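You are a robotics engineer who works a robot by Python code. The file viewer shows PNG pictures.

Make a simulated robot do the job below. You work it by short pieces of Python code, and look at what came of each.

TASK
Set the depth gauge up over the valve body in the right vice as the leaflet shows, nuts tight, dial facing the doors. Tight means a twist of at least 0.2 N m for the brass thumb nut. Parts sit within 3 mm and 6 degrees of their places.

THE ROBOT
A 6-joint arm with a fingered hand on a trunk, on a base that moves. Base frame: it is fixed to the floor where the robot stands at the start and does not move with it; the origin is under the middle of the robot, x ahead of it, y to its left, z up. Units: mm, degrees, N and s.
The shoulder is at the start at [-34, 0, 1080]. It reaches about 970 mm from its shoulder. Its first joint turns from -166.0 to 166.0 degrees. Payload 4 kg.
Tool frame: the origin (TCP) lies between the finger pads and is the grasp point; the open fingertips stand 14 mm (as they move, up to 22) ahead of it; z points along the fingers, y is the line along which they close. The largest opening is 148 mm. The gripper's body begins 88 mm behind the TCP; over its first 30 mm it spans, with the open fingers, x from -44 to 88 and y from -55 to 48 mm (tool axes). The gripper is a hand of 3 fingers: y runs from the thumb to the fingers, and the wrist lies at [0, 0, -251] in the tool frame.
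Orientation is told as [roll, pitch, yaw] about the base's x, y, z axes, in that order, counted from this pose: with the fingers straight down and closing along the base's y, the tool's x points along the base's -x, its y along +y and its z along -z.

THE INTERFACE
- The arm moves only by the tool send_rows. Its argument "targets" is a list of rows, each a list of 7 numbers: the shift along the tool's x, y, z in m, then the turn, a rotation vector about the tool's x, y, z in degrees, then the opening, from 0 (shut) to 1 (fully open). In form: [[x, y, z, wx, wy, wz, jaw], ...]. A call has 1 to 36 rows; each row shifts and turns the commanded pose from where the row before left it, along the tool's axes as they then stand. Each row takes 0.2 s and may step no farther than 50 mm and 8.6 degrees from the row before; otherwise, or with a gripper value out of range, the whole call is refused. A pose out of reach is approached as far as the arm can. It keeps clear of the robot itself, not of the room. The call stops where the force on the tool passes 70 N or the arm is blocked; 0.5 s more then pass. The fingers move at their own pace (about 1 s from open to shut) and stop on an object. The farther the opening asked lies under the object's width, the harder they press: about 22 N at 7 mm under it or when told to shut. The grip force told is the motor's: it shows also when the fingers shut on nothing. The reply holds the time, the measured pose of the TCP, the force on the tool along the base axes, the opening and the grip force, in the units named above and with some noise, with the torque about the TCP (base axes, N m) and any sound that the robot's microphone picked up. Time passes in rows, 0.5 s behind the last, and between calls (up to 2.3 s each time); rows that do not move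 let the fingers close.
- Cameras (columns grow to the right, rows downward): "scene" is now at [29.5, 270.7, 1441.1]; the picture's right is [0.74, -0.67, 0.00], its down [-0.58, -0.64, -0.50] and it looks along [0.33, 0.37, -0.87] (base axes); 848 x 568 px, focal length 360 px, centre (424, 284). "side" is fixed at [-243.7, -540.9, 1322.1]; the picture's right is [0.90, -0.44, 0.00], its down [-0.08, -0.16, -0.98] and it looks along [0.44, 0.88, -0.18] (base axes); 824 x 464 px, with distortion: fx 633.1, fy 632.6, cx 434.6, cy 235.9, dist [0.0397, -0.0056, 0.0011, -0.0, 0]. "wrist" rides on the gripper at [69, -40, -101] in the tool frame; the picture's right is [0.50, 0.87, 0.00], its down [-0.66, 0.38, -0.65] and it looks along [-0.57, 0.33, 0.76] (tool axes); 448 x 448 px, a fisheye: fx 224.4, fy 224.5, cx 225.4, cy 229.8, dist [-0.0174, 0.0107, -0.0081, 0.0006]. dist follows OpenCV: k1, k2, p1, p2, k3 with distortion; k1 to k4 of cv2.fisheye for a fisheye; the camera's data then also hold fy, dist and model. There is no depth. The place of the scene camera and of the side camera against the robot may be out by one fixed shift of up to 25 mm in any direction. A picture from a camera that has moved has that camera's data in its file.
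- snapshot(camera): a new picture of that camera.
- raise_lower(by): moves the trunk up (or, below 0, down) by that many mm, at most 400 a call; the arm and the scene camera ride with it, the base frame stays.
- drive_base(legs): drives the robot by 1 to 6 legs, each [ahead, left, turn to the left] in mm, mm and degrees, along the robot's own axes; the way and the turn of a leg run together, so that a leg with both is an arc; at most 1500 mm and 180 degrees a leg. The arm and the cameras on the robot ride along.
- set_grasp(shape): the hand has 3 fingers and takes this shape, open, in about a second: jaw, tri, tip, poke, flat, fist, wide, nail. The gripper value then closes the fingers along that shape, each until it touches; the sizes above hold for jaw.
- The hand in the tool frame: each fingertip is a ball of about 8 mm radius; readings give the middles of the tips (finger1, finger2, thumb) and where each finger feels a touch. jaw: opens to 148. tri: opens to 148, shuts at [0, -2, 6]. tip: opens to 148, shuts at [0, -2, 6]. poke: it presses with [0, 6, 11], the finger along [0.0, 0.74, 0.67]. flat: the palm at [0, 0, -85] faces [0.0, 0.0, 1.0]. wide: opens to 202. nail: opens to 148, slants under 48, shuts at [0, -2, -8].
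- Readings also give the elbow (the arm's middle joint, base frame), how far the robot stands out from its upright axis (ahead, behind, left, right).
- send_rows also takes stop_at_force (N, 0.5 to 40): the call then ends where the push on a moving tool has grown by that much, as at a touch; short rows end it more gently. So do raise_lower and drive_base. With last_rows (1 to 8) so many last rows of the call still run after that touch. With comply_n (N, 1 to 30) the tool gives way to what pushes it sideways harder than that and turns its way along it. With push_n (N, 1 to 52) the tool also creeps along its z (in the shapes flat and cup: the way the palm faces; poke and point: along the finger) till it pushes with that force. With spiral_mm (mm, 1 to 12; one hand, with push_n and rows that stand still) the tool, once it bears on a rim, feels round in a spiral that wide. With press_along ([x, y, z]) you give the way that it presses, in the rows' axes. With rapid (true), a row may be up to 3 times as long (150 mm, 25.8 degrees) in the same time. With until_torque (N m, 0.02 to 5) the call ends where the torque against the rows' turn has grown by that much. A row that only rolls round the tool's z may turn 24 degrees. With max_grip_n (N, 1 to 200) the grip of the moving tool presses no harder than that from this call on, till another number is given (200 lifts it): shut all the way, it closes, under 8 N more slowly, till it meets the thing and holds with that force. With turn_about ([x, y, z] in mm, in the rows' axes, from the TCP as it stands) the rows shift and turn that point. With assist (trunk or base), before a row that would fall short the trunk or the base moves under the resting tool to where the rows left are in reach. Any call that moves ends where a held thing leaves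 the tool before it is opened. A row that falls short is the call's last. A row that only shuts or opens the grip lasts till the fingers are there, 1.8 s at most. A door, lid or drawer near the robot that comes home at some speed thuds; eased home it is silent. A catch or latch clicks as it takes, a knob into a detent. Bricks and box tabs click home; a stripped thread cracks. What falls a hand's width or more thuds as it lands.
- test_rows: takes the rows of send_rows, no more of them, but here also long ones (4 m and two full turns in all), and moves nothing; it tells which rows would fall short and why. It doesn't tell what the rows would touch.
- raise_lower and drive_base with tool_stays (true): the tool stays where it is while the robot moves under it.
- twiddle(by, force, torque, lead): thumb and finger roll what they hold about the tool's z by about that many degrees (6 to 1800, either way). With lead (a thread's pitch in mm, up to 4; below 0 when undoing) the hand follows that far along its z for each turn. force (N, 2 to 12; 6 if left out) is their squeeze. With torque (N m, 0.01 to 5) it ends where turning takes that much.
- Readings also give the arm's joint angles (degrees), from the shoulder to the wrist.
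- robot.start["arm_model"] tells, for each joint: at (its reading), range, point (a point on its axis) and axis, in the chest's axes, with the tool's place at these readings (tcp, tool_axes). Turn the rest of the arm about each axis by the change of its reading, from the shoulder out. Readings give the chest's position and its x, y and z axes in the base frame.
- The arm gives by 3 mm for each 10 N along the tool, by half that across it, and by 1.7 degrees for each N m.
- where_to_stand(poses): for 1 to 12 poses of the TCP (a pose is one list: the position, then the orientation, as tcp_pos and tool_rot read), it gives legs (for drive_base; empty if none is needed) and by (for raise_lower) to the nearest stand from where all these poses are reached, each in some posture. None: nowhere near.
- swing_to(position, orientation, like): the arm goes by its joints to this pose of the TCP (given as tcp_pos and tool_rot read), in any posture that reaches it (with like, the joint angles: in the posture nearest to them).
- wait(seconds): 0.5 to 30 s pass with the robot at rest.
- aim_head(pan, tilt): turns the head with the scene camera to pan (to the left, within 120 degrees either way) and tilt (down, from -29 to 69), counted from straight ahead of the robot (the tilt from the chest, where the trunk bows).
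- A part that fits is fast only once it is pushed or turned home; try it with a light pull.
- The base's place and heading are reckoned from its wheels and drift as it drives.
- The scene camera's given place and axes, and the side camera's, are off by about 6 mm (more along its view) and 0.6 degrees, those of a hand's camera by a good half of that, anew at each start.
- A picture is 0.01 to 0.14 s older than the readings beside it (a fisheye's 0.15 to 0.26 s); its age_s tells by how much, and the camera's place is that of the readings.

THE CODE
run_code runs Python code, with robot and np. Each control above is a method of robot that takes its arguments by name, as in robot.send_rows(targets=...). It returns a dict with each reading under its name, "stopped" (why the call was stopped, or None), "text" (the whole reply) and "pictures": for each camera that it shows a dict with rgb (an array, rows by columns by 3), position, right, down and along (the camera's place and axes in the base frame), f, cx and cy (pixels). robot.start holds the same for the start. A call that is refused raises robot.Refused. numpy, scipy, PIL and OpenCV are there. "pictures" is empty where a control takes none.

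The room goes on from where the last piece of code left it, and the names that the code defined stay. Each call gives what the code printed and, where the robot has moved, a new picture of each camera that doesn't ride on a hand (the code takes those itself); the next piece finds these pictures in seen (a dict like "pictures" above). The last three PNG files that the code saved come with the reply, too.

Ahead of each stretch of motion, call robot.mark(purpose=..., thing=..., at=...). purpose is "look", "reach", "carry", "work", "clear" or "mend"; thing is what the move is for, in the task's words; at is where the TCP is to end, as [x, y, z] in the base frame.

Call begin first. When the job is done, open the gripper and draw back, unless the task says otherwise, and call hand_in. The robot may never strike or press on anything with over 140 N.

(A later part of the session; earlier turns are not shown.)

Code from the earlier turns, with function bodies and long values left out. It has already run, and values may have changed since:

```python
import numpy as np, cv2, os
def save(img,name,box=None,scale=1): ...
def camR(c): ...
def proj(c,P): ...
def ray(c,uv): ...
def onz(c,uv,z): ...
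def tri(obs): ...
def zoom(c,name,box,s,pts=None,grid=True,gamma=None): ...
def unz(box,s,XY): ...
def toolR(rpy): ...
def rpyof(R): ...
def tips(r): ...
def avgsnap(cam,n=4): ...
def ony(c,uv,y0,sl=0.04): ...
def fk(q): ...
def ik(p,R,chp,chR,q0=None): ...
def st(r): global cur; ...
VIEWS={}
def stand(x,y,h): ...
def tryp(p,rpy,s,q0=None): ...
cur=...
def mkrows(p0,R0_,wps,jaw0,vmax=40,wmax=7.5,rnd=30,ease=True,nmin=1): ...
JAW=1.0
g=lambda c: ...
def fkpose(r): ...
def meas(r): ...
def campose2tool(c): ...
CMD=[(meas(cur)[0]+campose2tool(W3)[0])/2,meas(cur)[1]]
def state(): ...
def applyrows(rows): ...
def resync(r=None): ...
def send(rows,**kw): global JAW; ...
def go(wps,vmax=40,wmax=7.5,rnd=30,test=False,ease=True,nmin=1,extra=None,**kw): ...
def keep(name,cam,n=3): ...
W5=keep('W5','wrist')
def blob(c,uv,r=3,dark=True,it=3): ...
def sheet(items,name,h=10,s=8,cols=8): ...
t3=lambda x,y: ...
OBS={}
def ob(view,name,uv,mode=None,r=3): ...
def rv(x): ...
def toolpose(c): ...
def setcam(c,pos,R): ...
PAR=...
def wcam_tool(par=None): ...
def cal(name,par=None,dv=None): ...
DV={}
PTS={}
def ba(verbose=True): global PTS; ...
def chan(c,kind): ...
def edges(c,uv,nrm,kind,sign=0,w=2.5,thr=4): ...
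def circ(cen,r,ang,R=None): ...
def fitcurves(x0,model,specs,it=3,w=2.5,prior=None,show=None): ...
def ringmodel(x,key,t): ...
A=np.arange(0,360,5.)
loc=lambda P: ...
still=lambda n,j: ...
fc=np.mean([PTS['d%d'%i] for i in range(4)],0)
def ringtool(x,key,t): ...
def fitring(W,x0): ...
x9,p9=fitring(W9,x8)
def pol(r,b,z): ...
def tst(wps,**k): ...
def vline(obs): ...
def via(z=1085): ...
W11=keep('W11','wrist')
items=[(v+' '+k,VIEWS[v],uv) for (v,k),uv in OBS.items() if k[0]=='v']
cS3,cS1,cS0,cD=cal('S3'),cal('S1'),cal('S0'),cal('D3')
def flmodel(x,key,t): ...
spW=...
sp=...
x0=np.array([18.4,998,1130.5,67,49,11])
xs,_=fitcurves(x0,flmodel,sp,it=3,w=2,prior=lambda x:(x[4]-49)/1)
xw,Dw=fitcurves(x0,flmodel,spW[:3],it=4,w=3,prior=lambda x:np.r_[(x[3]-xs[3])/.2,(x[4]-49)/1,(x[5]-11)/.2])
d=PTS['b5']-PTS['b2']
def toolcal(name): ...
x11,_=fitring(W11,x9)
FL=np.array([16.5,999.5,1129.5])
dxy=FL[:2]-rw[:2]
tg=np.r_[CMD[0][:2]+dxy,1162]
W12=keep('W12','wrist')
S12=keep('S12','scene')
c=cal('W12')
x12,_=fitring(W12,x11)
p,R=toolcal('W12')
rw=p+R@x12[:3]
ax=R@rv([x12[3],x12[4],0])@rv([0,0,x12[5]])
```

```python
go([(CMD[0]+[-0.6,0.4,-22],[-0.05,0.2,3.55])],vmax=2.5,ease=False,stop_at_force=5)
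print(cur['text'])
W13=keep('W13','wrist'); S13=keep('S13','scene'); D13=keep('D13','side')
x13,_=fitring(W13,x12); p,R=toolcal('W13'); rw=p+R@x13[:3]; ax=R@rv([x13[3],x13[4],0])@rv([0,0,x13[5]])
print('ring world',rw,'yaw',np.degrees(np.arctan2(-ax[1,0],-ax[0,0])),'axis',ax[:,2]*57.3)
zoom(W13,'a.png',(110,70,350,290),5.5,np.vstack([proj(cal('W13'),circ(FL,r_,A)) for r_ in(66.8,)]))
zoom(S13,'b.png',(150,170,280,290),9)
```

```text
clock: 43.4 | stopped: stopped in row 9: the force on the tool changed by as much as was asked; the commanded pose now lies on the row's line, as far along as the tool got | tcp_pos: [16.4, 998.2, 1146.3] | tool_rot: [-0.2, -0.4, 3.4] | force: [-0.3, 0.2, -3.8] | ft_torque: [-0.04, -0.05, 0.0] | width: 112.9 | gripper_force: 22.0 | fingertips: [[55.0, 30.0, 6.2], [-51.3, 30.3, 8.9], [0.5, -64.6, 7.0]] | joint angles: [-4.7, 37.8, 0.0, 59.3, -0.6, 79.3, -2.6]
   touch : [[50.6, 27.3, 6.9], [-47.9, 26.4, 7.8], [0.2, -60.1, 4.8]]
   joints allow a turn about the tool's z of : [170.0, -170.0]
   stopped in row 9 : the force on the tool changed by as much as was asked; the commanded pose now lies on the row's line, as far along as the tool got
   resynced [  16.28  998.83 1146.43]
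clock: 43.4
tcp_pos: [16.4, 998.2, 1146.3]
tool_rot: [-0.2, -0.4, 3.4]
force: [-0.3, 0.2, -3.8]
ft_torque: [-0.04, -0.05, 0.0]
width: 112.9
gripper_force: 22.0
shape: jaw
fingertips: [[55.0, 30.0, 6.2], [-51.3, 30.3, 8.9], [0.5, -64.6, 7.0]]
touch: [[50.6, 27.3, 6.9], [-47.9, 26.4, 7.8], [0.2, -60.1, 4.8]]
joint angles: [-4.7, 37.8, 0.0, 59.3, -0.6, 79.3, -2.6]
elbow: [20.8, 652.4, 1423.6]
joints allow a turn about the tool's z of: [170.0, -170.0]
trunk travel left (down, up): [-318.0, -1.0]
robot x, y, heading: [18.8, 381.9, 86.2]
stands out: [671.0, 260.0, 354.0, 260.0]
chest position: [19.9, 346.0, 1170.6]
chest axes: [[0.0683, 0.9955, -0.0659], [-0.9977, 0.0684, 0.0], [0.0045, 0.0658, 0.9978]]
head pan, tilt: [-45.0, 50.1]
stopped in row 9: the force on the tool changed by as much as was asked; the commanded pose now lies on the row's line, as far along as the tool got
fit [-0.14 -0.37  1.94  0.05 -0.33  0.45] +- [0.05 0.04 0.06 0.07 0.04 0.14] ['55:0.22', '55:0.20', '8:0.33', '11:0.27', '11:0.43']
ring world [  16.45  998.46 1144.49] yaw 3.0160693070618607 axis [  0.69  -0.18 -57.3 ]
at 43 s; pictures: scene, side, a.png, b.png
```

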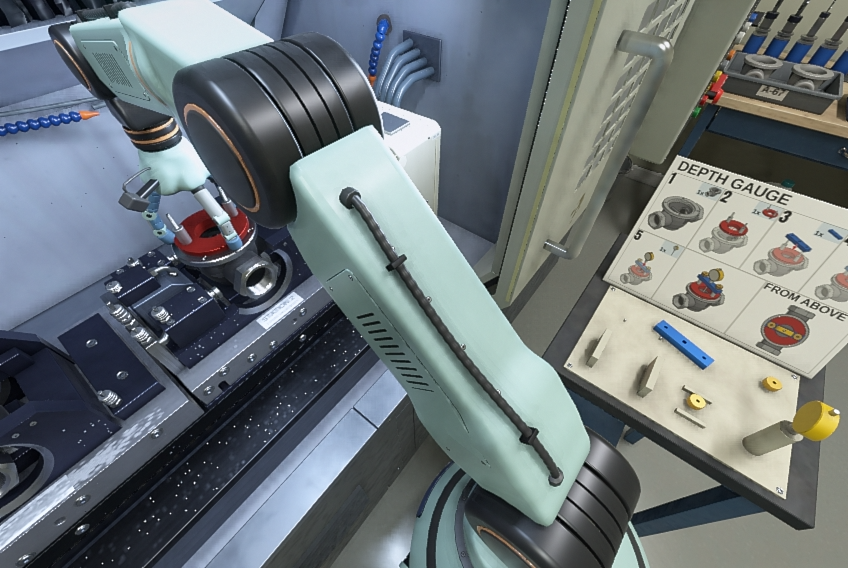

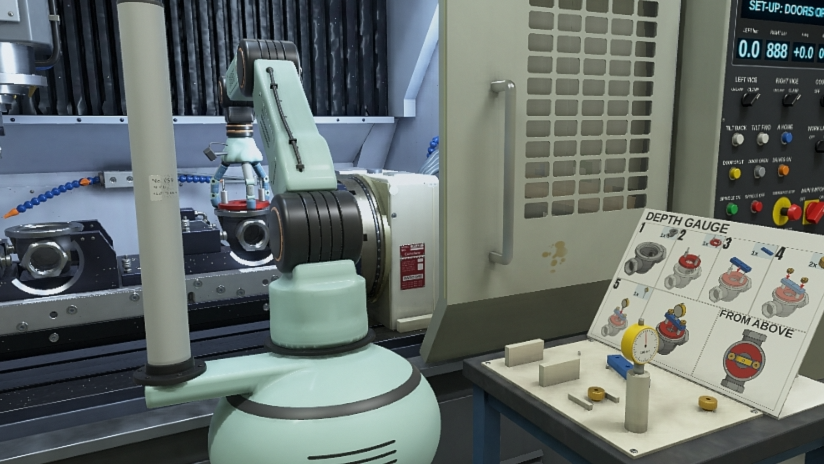

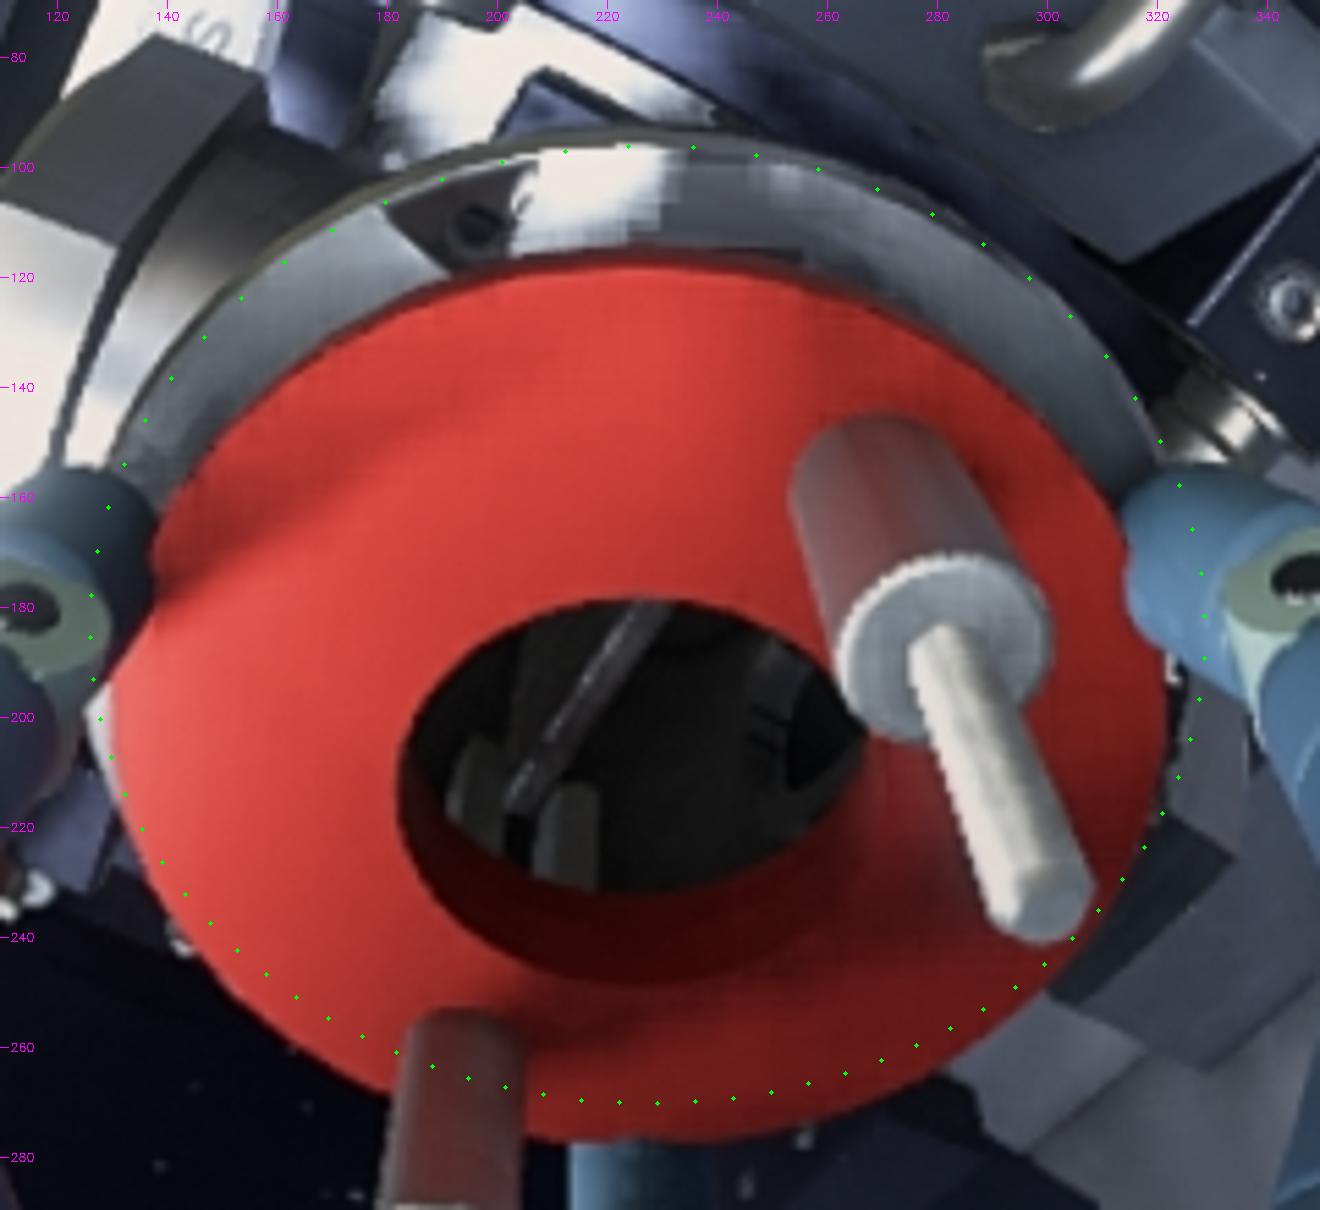

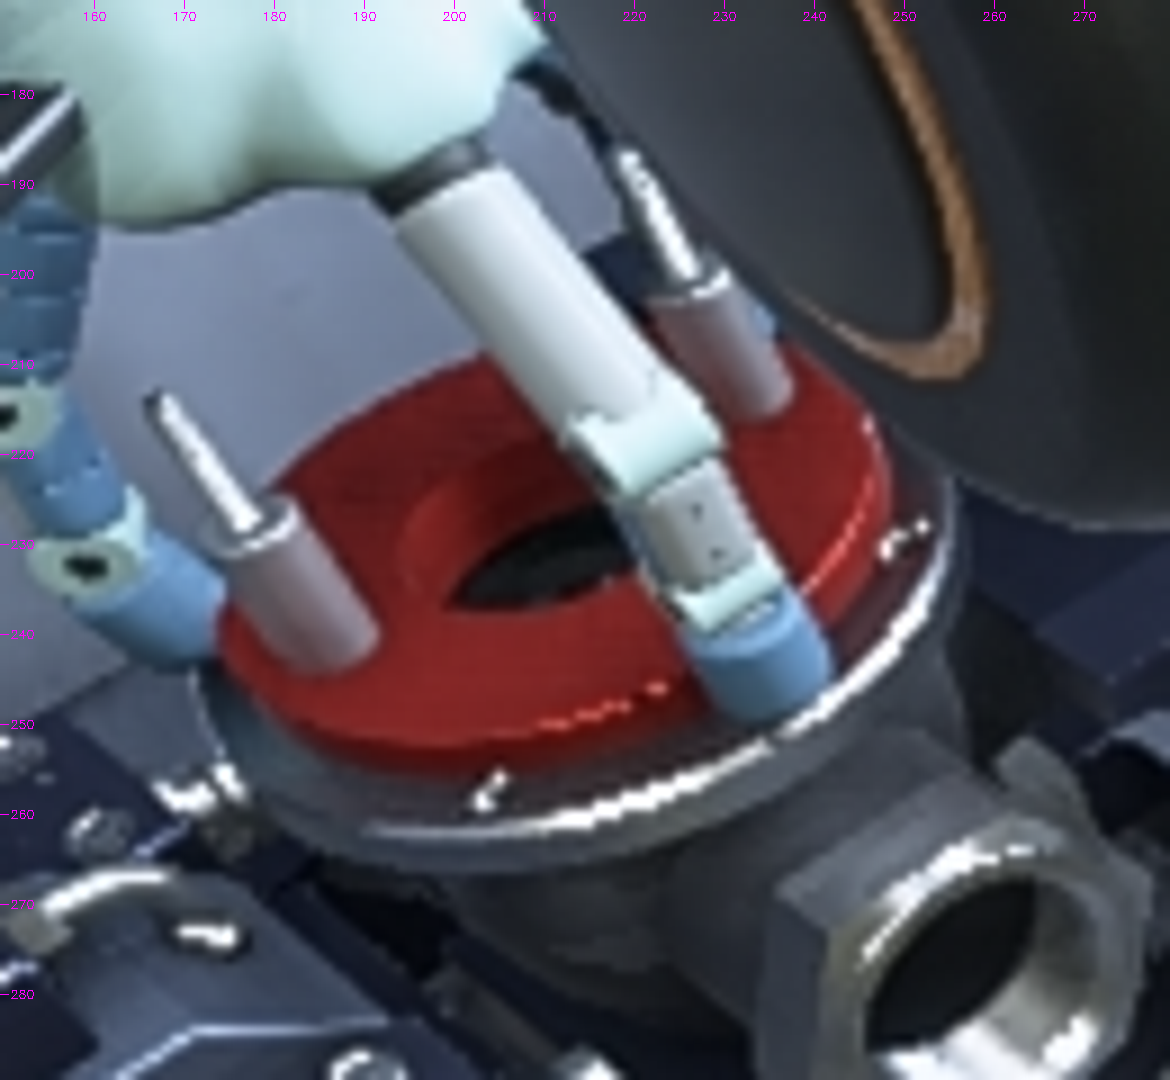

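```python
robot.mark(purpose='clear',thing='red ring',at=[16,999,1147])
R=CMD[1]; d=R.T@np.array([0.3,0.5,0])/1000
send([[*map(float,d),0,0,0,0.68]]+still(1,0.74)+still(1,0.78)+still(3,0.83))
W14=keep('W14','wrist'); S14=keep('S14','scene'); D14=keep('D14','side')
x14,pp=fitring(W14,x13+[0,0,4.5,0,0,0]); p,R=toolcal('W14'); rw=p+R@x14[:3]; ax=R@rv([x14[3],x14[4],0])@rv([0,0,x14[5]])
print('ring world',rw,'yaw',np.degrees(np.arctan2(-ax[1,0],-ax[0,0])),'axis',ax[:,2]*57.3)
zoom(W14,'a.png',(110,70,350,340),5,np.vstack([pp]+[proj(cal('W14'),circ(FL,r_,A)) for r_ in(66.8,)]))
zoom(S14,'b.png',(150,170,280,290),9)
```

```text
clock: 45.4 | stopped: None | tcp_pos: [16.6, 998.8, 1148.5] | tool_rot: [0.2, 0.0, 3.5] | force: [0.4, -0.2, 1.0] | ft_torque: [0.02, -0.05, -0.02] | width: 123.5 | gripper_force: 0.1 | fingertips: [[59.6, 34.3, 6.0], [-59.8, 34.1, 6.0], [-0.5, -69.9, 5.4]] | joint angles: [-4.6, 37.5, 0.0, 59.6, -0.3, 79.0, -2.9]
   mean force : [-0.14, -0.39, -1.25]
   joints allow a turn about the tool's z of : [170.0, -170.0]
   cmd [  16.58  999.33 1146.43] [-0.17 -0.35  3.46] meas-cmd [ 0.02 -0.53  2.07]
fit [ 0.17 -0.33  6.51  0.11 -0.02  0.71] +- [0.05 0.04 0.07 0.08 0.04 0.15] ['56:0.20', '54:0.20', '9:0.52', '11:0.23', '11:0.48']
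ring world [  16.81  999.08 1141.61] yaw 2.858858878952711 axis [ -0.     0.12 -57.3 ]
at 45 s; pictures: scene, side, a.png, b.png
```

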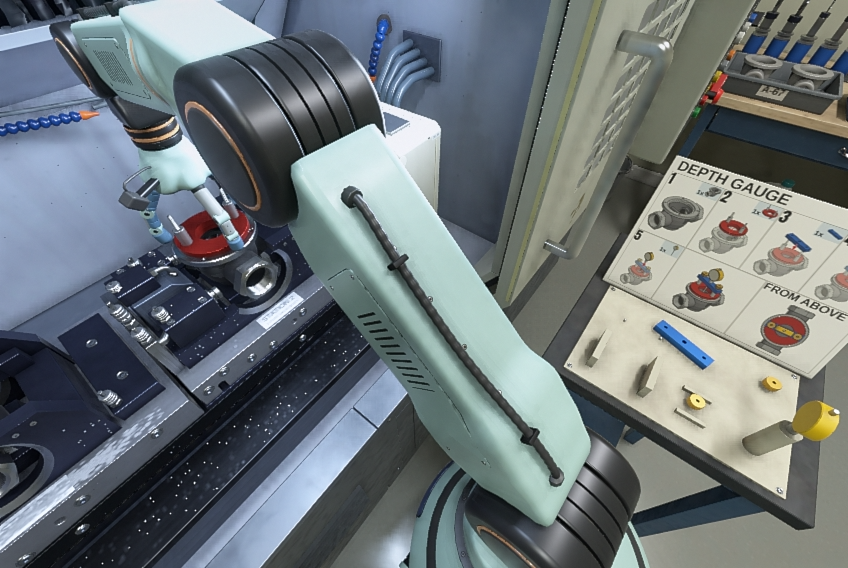

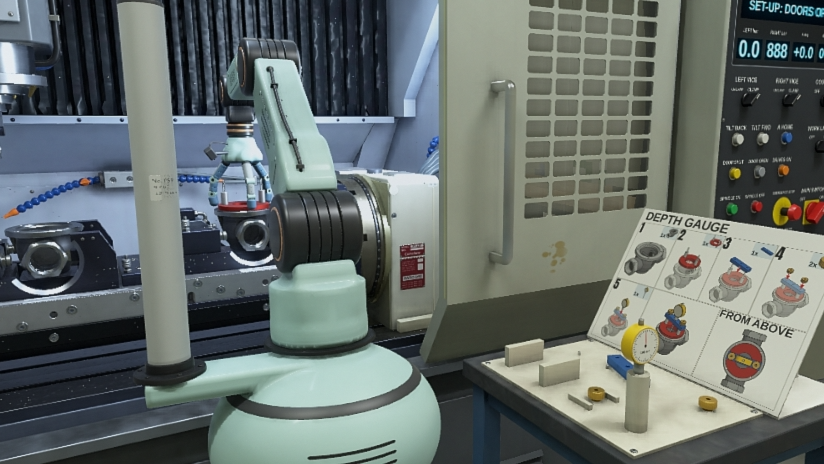

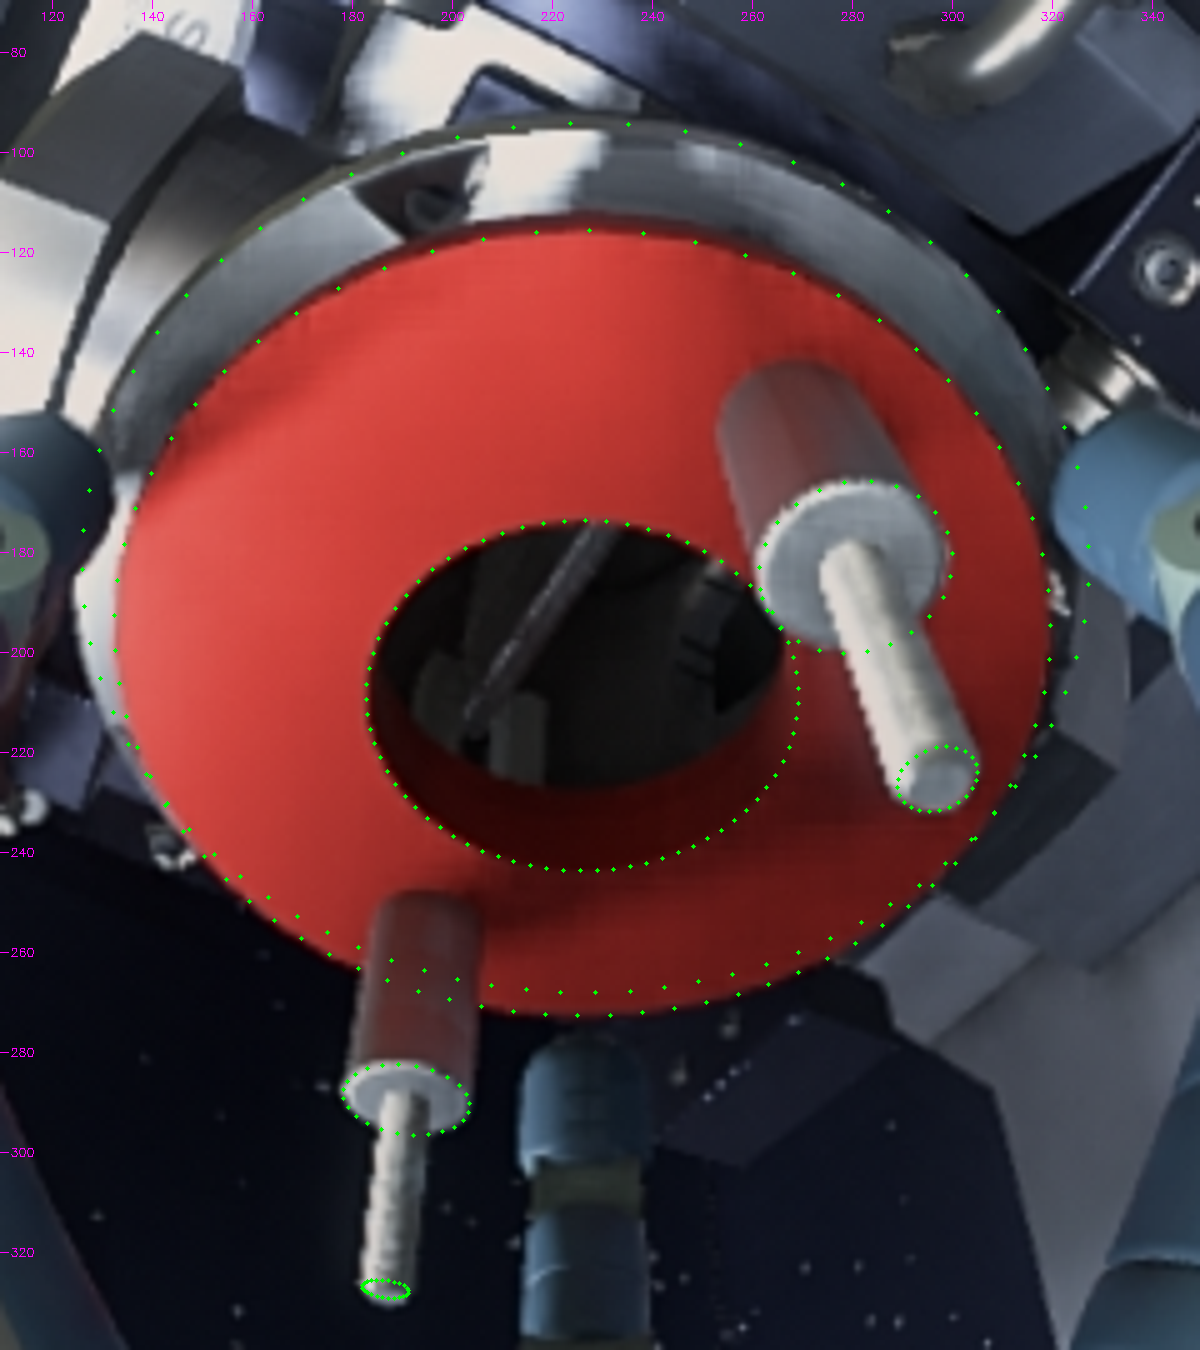

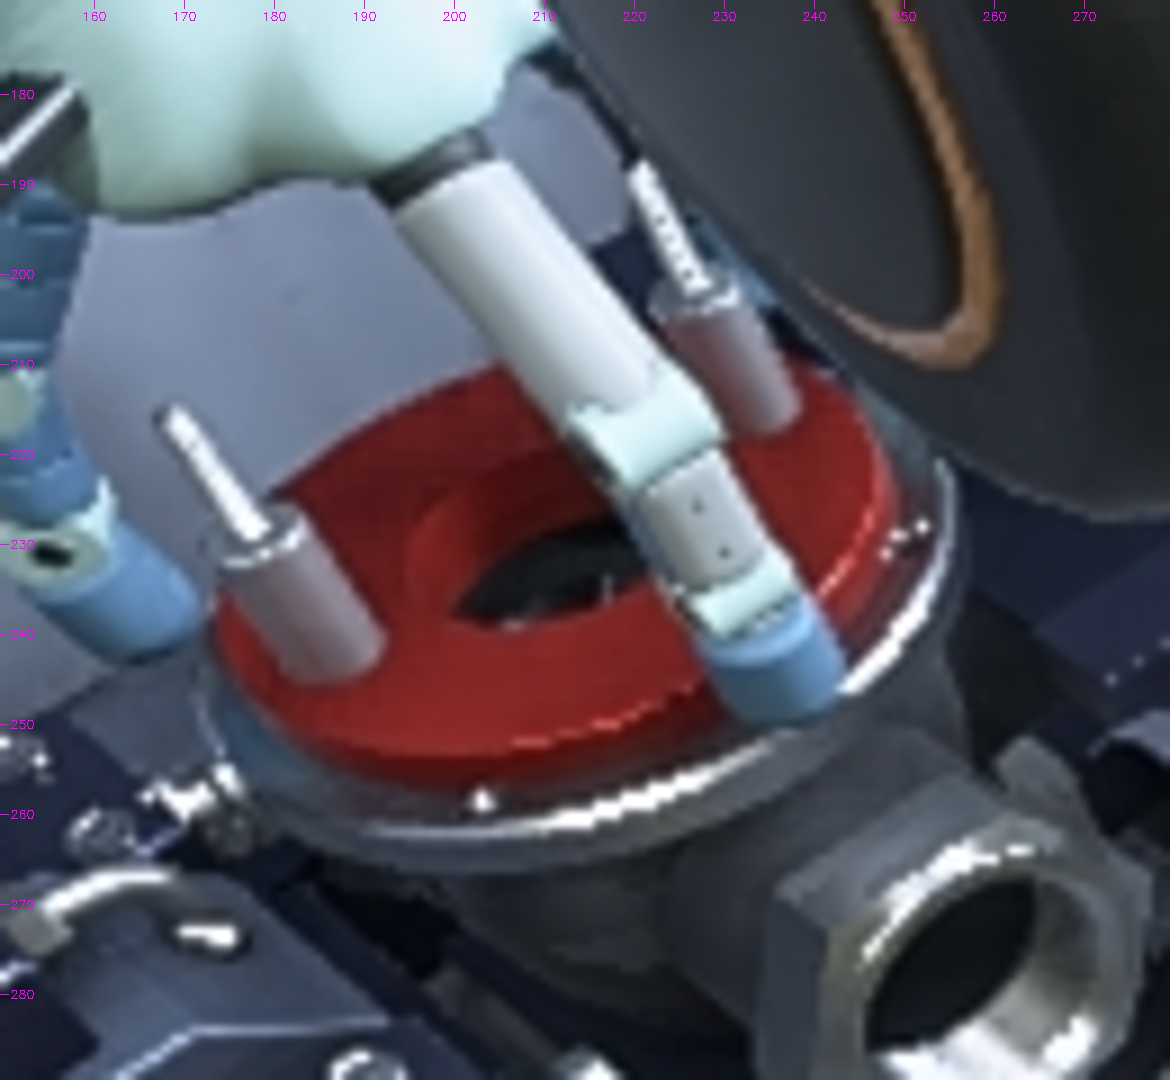

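```python
robot.mark(purpose='clear',thing='red ring',at=[17,990,1228])
go([([16.6,999,1205],[0,0,3.3],0.9),([17,990,1228],[0,0,3.3],0.9)],vmax=22,rnd=12,extra=still(2,0.9))
W15=keep('W15','wrist'); S15=keep('S15','scene'); D15=keep('D15','side')
def ringworld(x,key,t):
    R=rv([x[3],x[4],0])@rv([0,0,x[5]])
    if key in'oi': return circ(x[:3],{'o':57.47,'i':25.9}[key],t,R)
    if key=='ob': return circ(x[:3]-R@[0,0,10],57.9,t,R)
    sx={'L':-43,'R':43}[key[1]]; dz,r={'p':(30,8),'t':(56,2.6)}[key[0]]
    return circ(x[:3]+R@[sx,0,dz],r,t,R)
A2=np.arange(0,360,15.)
c=cal('W15')
xrw,Dd=fitcurves([16.8,999,1140.5,0,0,3],ringworld,[(c,'o',A,'rg',0),(c,'i',A,'rg',0),(c,'pL',A2,'g',0),(c,'pR',A2,'g',0)],it=4,w=3)
xfl,Df=fitcurves([16.5,999.5,1129.5,66.8,49,11],flmodel,[(c,'os',np.r_[np.arange(100,180,3.),np.arange(250,330,3.)],'gray',0),(c,'o',np.arange(-20,90,3.),'gray',0)],it=4,w=2.5,prior=lambda x:np.r_[(x[3]-66.8)/.1,(x[4]-49)/1,(x[5]-11)/.2])
zoom(W15,'a.png',(140,60,330,260),6.5,np.vstack([proj(c,ringworld(xrw,k,A if k in'oi' else A2)) for k in('o','i','pL','pR','tL','tR')]+[d[3] for d in Df]))
cS=cal('S15'); cD=cal('D15')
zoom(S15,'b.png',(150,170,280,290),9,np.vstack([proj(cS,ringworld(xrw,k,A)) for k in('o','ob')]+[proj(cS,circ(FL,66.8,A))]))
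zoom(D15,'c.png',(205,175,280,225),17)
```

```text
clock: 46.9 | stopped: None | tcp_pos: [17.7, 989.1, 1229.3] | tool_rot: [-0.1, 0.4, 3.5] | force: [0.2, -0.1, -0.4] | ft_torque: [0.02, -0.01, 0.01] | width: 132.8 | gripper_force: 0.1 | fingertips: [[64.7, 36.7, 5.7], [-64.0, 37.9, 5.9], [0.2, -75.4, 6.1]] | joint angles: [-4.4, 36.0, 0.0, 48.8, 0.1, 91.5, -3.1]
   mean force : [0.08, -0.22, 0.54]
   joints allow a turn about the tool's z of : [170.0, -170.0]
   cmd [  17.  990. 1228.] [0.  0.  3.3] meas-cmd [ 0.7 -0.9  1.3]
fit [  16.75  998.37 1141.01    0.23    0.19    3.13] +- [0.07 0.06 0.15 0.11 0.12 0.1 ] ['70:0.18', '69:0.31', '23:0.25', '23:0.21']
fit [  16.34  997.57 1130.44   66.8    49.     11.  ] +- [0.13 0.11 0.34 0.1  1.   0.2 ] ['48:0.17', '31:0.27']
at 47 s; pictures: scene, side, a.png, b.png, c.png
```

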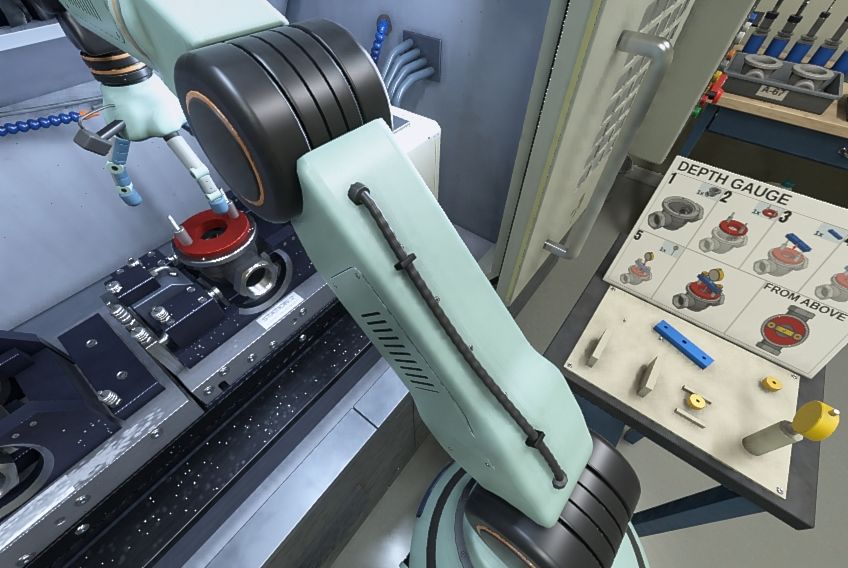

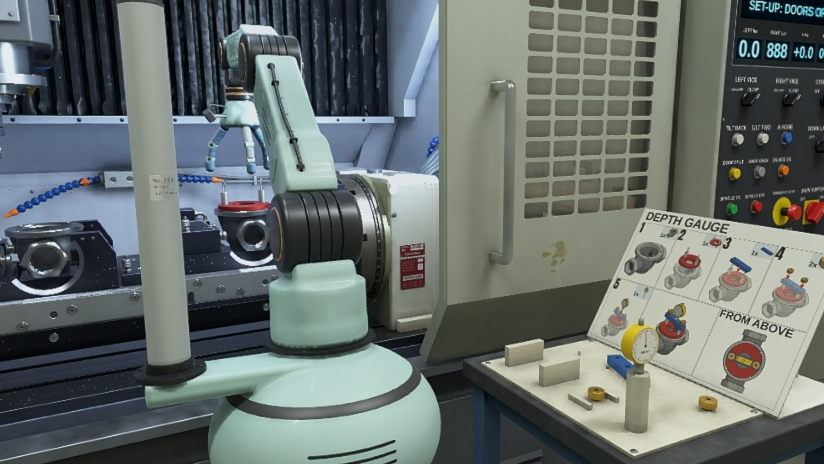

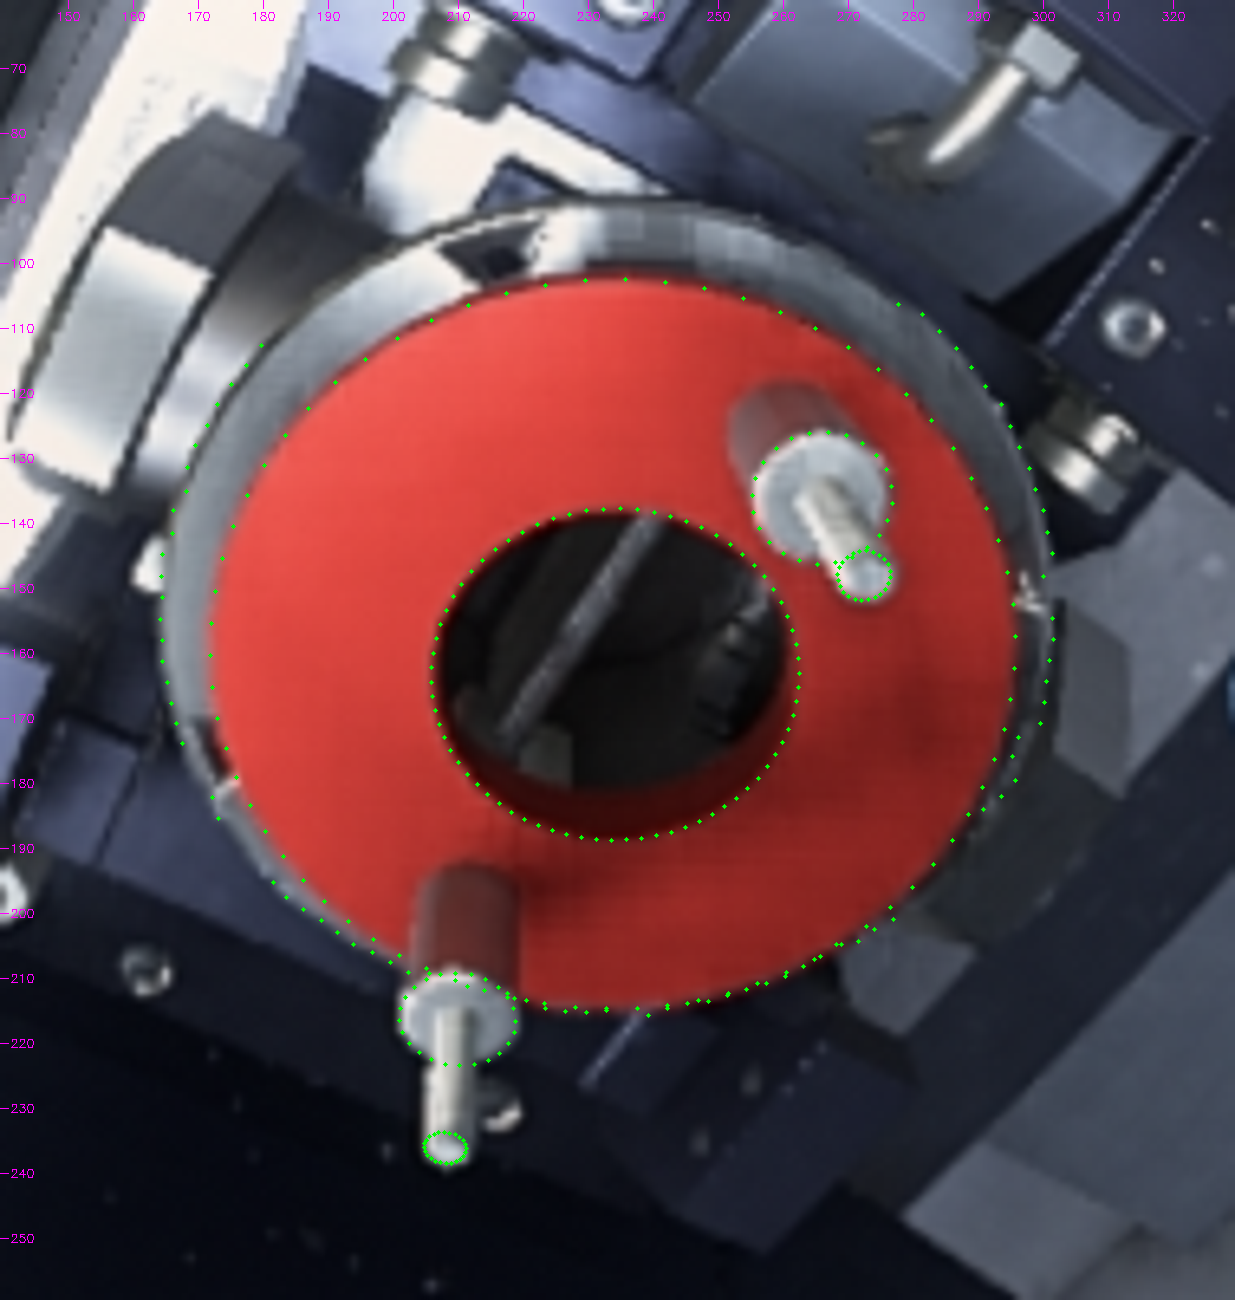

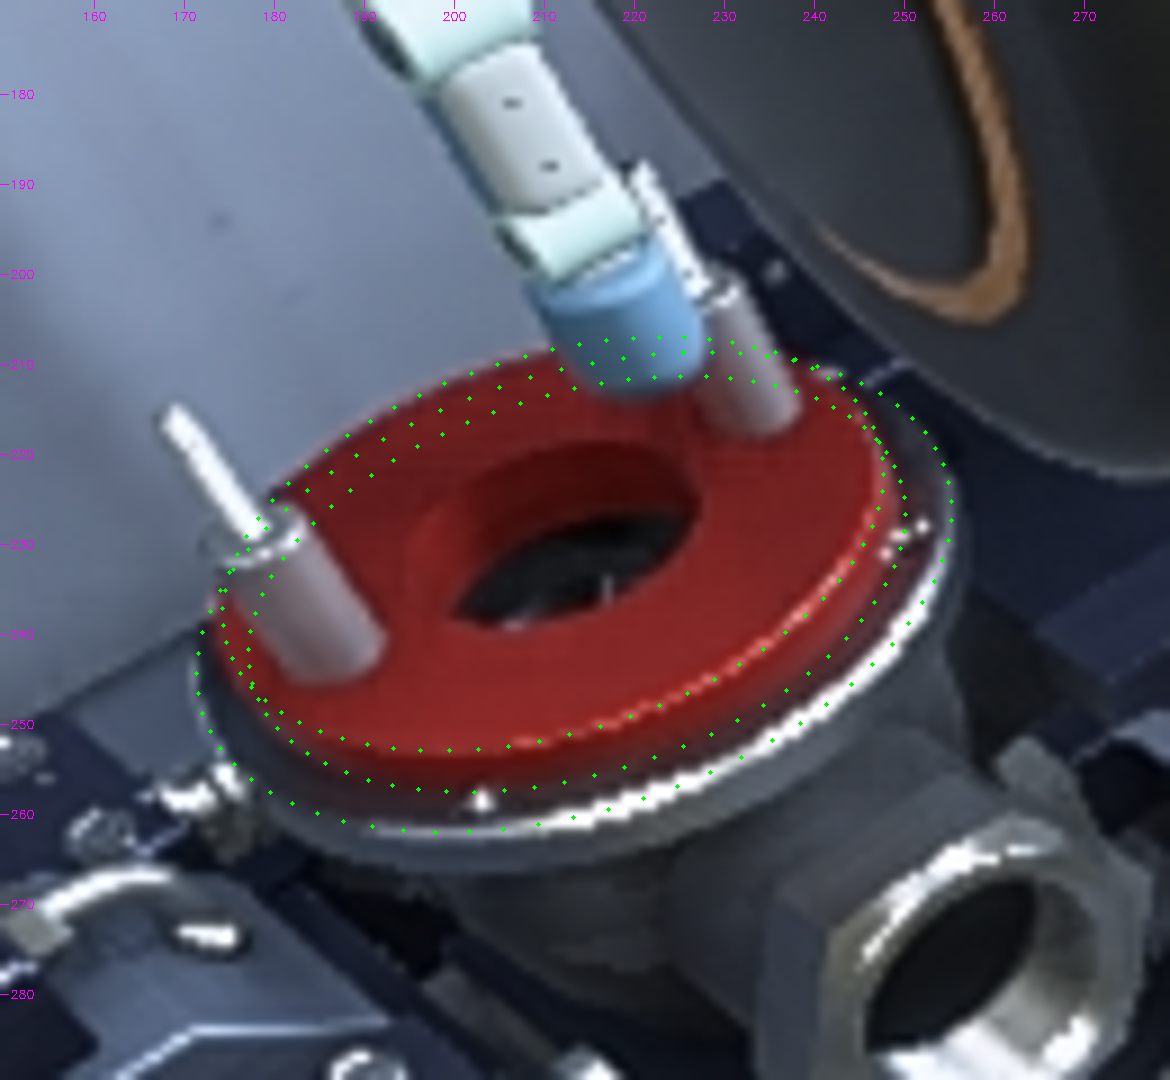

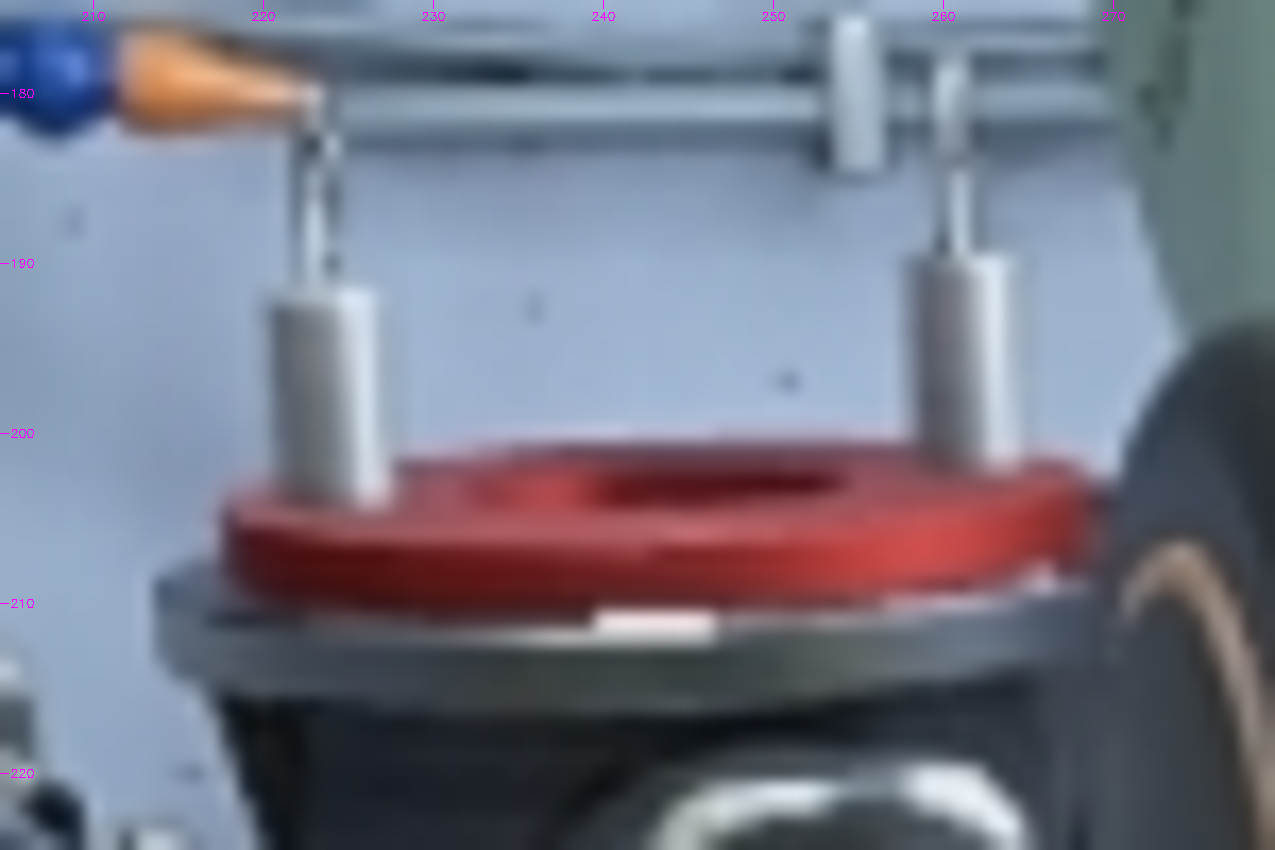

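```python
RING=xrw.copy()
def barmodel(x,key,t):
    # x: cx,cy,cz(top),yaw,L/2,W/2,H ; keys: edge name
    t=np.asarray(t,float); R=rv([0,0,x[3]]); a,b,h=x[4],x[5],x[6]
    z=-h if key.endswith('b') else 0; k=key[:2]
    P={'y+':np.stack([t*a,0*t+b,0*t+z],1),'y-':np.stack([t*a,0*t-b,0*t+z],1),'x+':np.stack([0*t+a,t*b,0*t+z],1),'x-':np.stack([0*t-a,t*b,0*t+z],1)}[k]
    return x[:3]+P@R.T
TT=np.linspace(-.85,.85,16); T2=np.linspace(-.6,.6,5)
xb0=np.array([550.7,272.7,902.8,73.56,56,11,15])
def barspecs(c,x,skip=()):
    l=rv([0,0,x[3]]).T@(c['position']-x[:3]); sp=[]
    for k,v,lim,t in(('y+',l[1],x[5],TT),('y-',-l[1],x[5],TT),('x+',l[0],x[4],T2),('x-',-l[0],x[4],T2)):
        if k in skip: continue
        if v>lim+25: sp+=[(c,k+'b',t,'blue',0),(c,k+'t',t,'b',0)]
        elif v<lim: sp+=[(c,k+'t',t,'r',0)]
    return sp
sp=[]
for v in('W4','W5','S0','S2','S11'): sp+=barspecs(cal(v),xb0)
xb,Db=fitcurves(xb0,barmodel,sp,it=4,w=2.5)
c=cal('W5'); zoom(W5,'a.png',(135,160,220,235),14,np.vstack([proj(c,barmodel(xb,k,np.linspace(-1,1,15))) for k in('y+t','y-t','x+t','x-t','y+b')]))
print([PTS[k] for k in('h1','h2','h3')])
print('pin',tri([(cal('W5'),t3(605,605)),(cal('W6'),t3(439,625)),(cal('S0'),(610.8,266.5))]))
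```

```text
fit [552.06 273.71 900.54  73.25  57.61  12.91  13.4 ] +- [0.21 0.09 0.28 0.1  0.09 0.06 0.17] ['16:0.20', '16:0.25', '16:0.11', '5:0.40', '5:0.11', '5:0.72', '16:0.10', '16:0.10', '16:0.19', '5:0.09', '5:0.18', '5:0.08', '16:0.09', '16:0.30', '16:0.14', '5:0.11', '5:0.48', '5:0.12', '16:0.11', '16:0.00', '16:0.10', '5:0.01', '5:1.19', '5:0.42', '16:0.19', '16:0.20', '16:0.20', '5:0.21', '5:0.72']
[array([562.83, 314.07, 903.02]), array([551.16, 273.04, 902.23]), array([538.61, 231.93, 902.32])]
pin (array([536.46, 311.16, 896.04]), [array([0. , 0.5]), array([ 0. , -0.8]), array([ 0.1, -0.2])])
at 47 s; pictures: a.png
```

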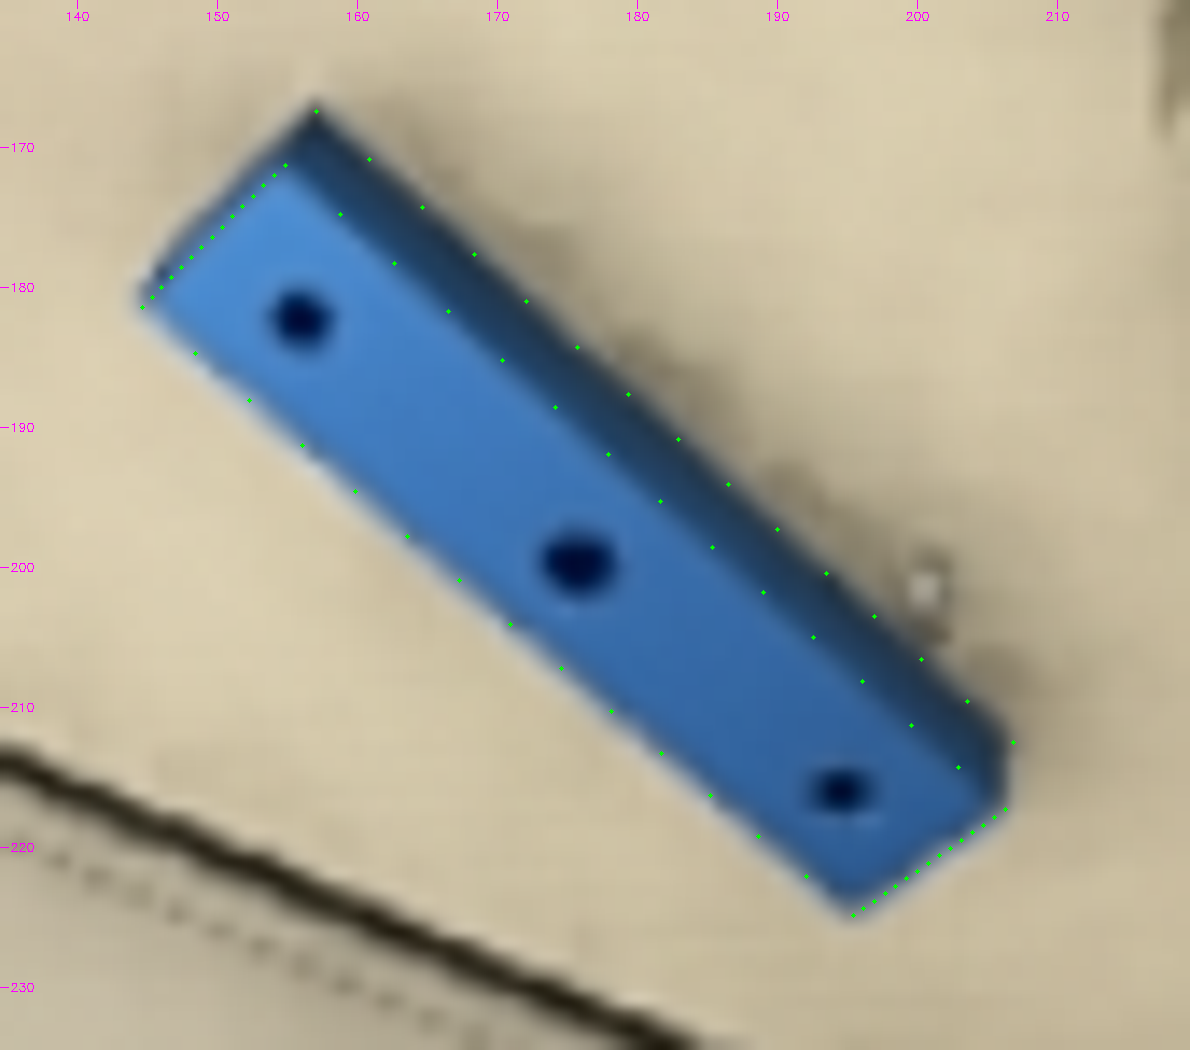

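```python
robot.mark(purpose='reach',thing='blue bridge',at=[557,271.6,903.5])
yb=73.4-180
wps=[([30,900,1228],[0,0,0],0.8),(pol(370,80,1180),[0,0,-18],0.6),(pol(280,58,1105),[0,0,-35],0.51),(pol(255,32,1085),[0,0,-50]),(pol(290,10,1075),[0,0,-65]),([470,320,1010],[0,0,-95]),([545,277,965],[0,0,yb])]
print(tst(wps,vmax=45))
go(wps,vmax=45,rnd=70,extra=still(2,0.51))
W16=keep('W16','wrist'); D16=keep('D16','side')
c=cal('W16')
zoom(W16,'a.png',(0,0,448,448),3,proj(c,[PTS[k] for k in('h1','h2','h3','nA','nB','sBL','sBR','sFL','cap')]))
```

```text
(24, 'every row is in reach')
clock: 52.9 | stopped: None | tcp_pos: [544.4, 278.4, 961.9] | tool_rot: [-0.4, 0.0, -106.5] | force: [0.2, 0.3, 0.0] | ft_torque: [0.0, 0.0, 0.03] | width: 75.4 | gripper_force: 0.0 | fingertips: [[38.6, 23.4, 6.1], [-38.4, 22.5, 5.9], [-0.5, -45.9, 6.3]] | joint angles: [97.2, 39.7, 0.0, 97.0, 5.6, 44.3, 1.2]
   mean force : [0.03, -0.12, -0.15]
   joints allow a turn about the tool's z of : [170.0, -170.0]
   cmd [545. 277. 965.] [   0.     0.  -106.6] meas-cmd [-0.6  1.4 -3.1]
at 53 s; pictures: scene, side, a.png
```

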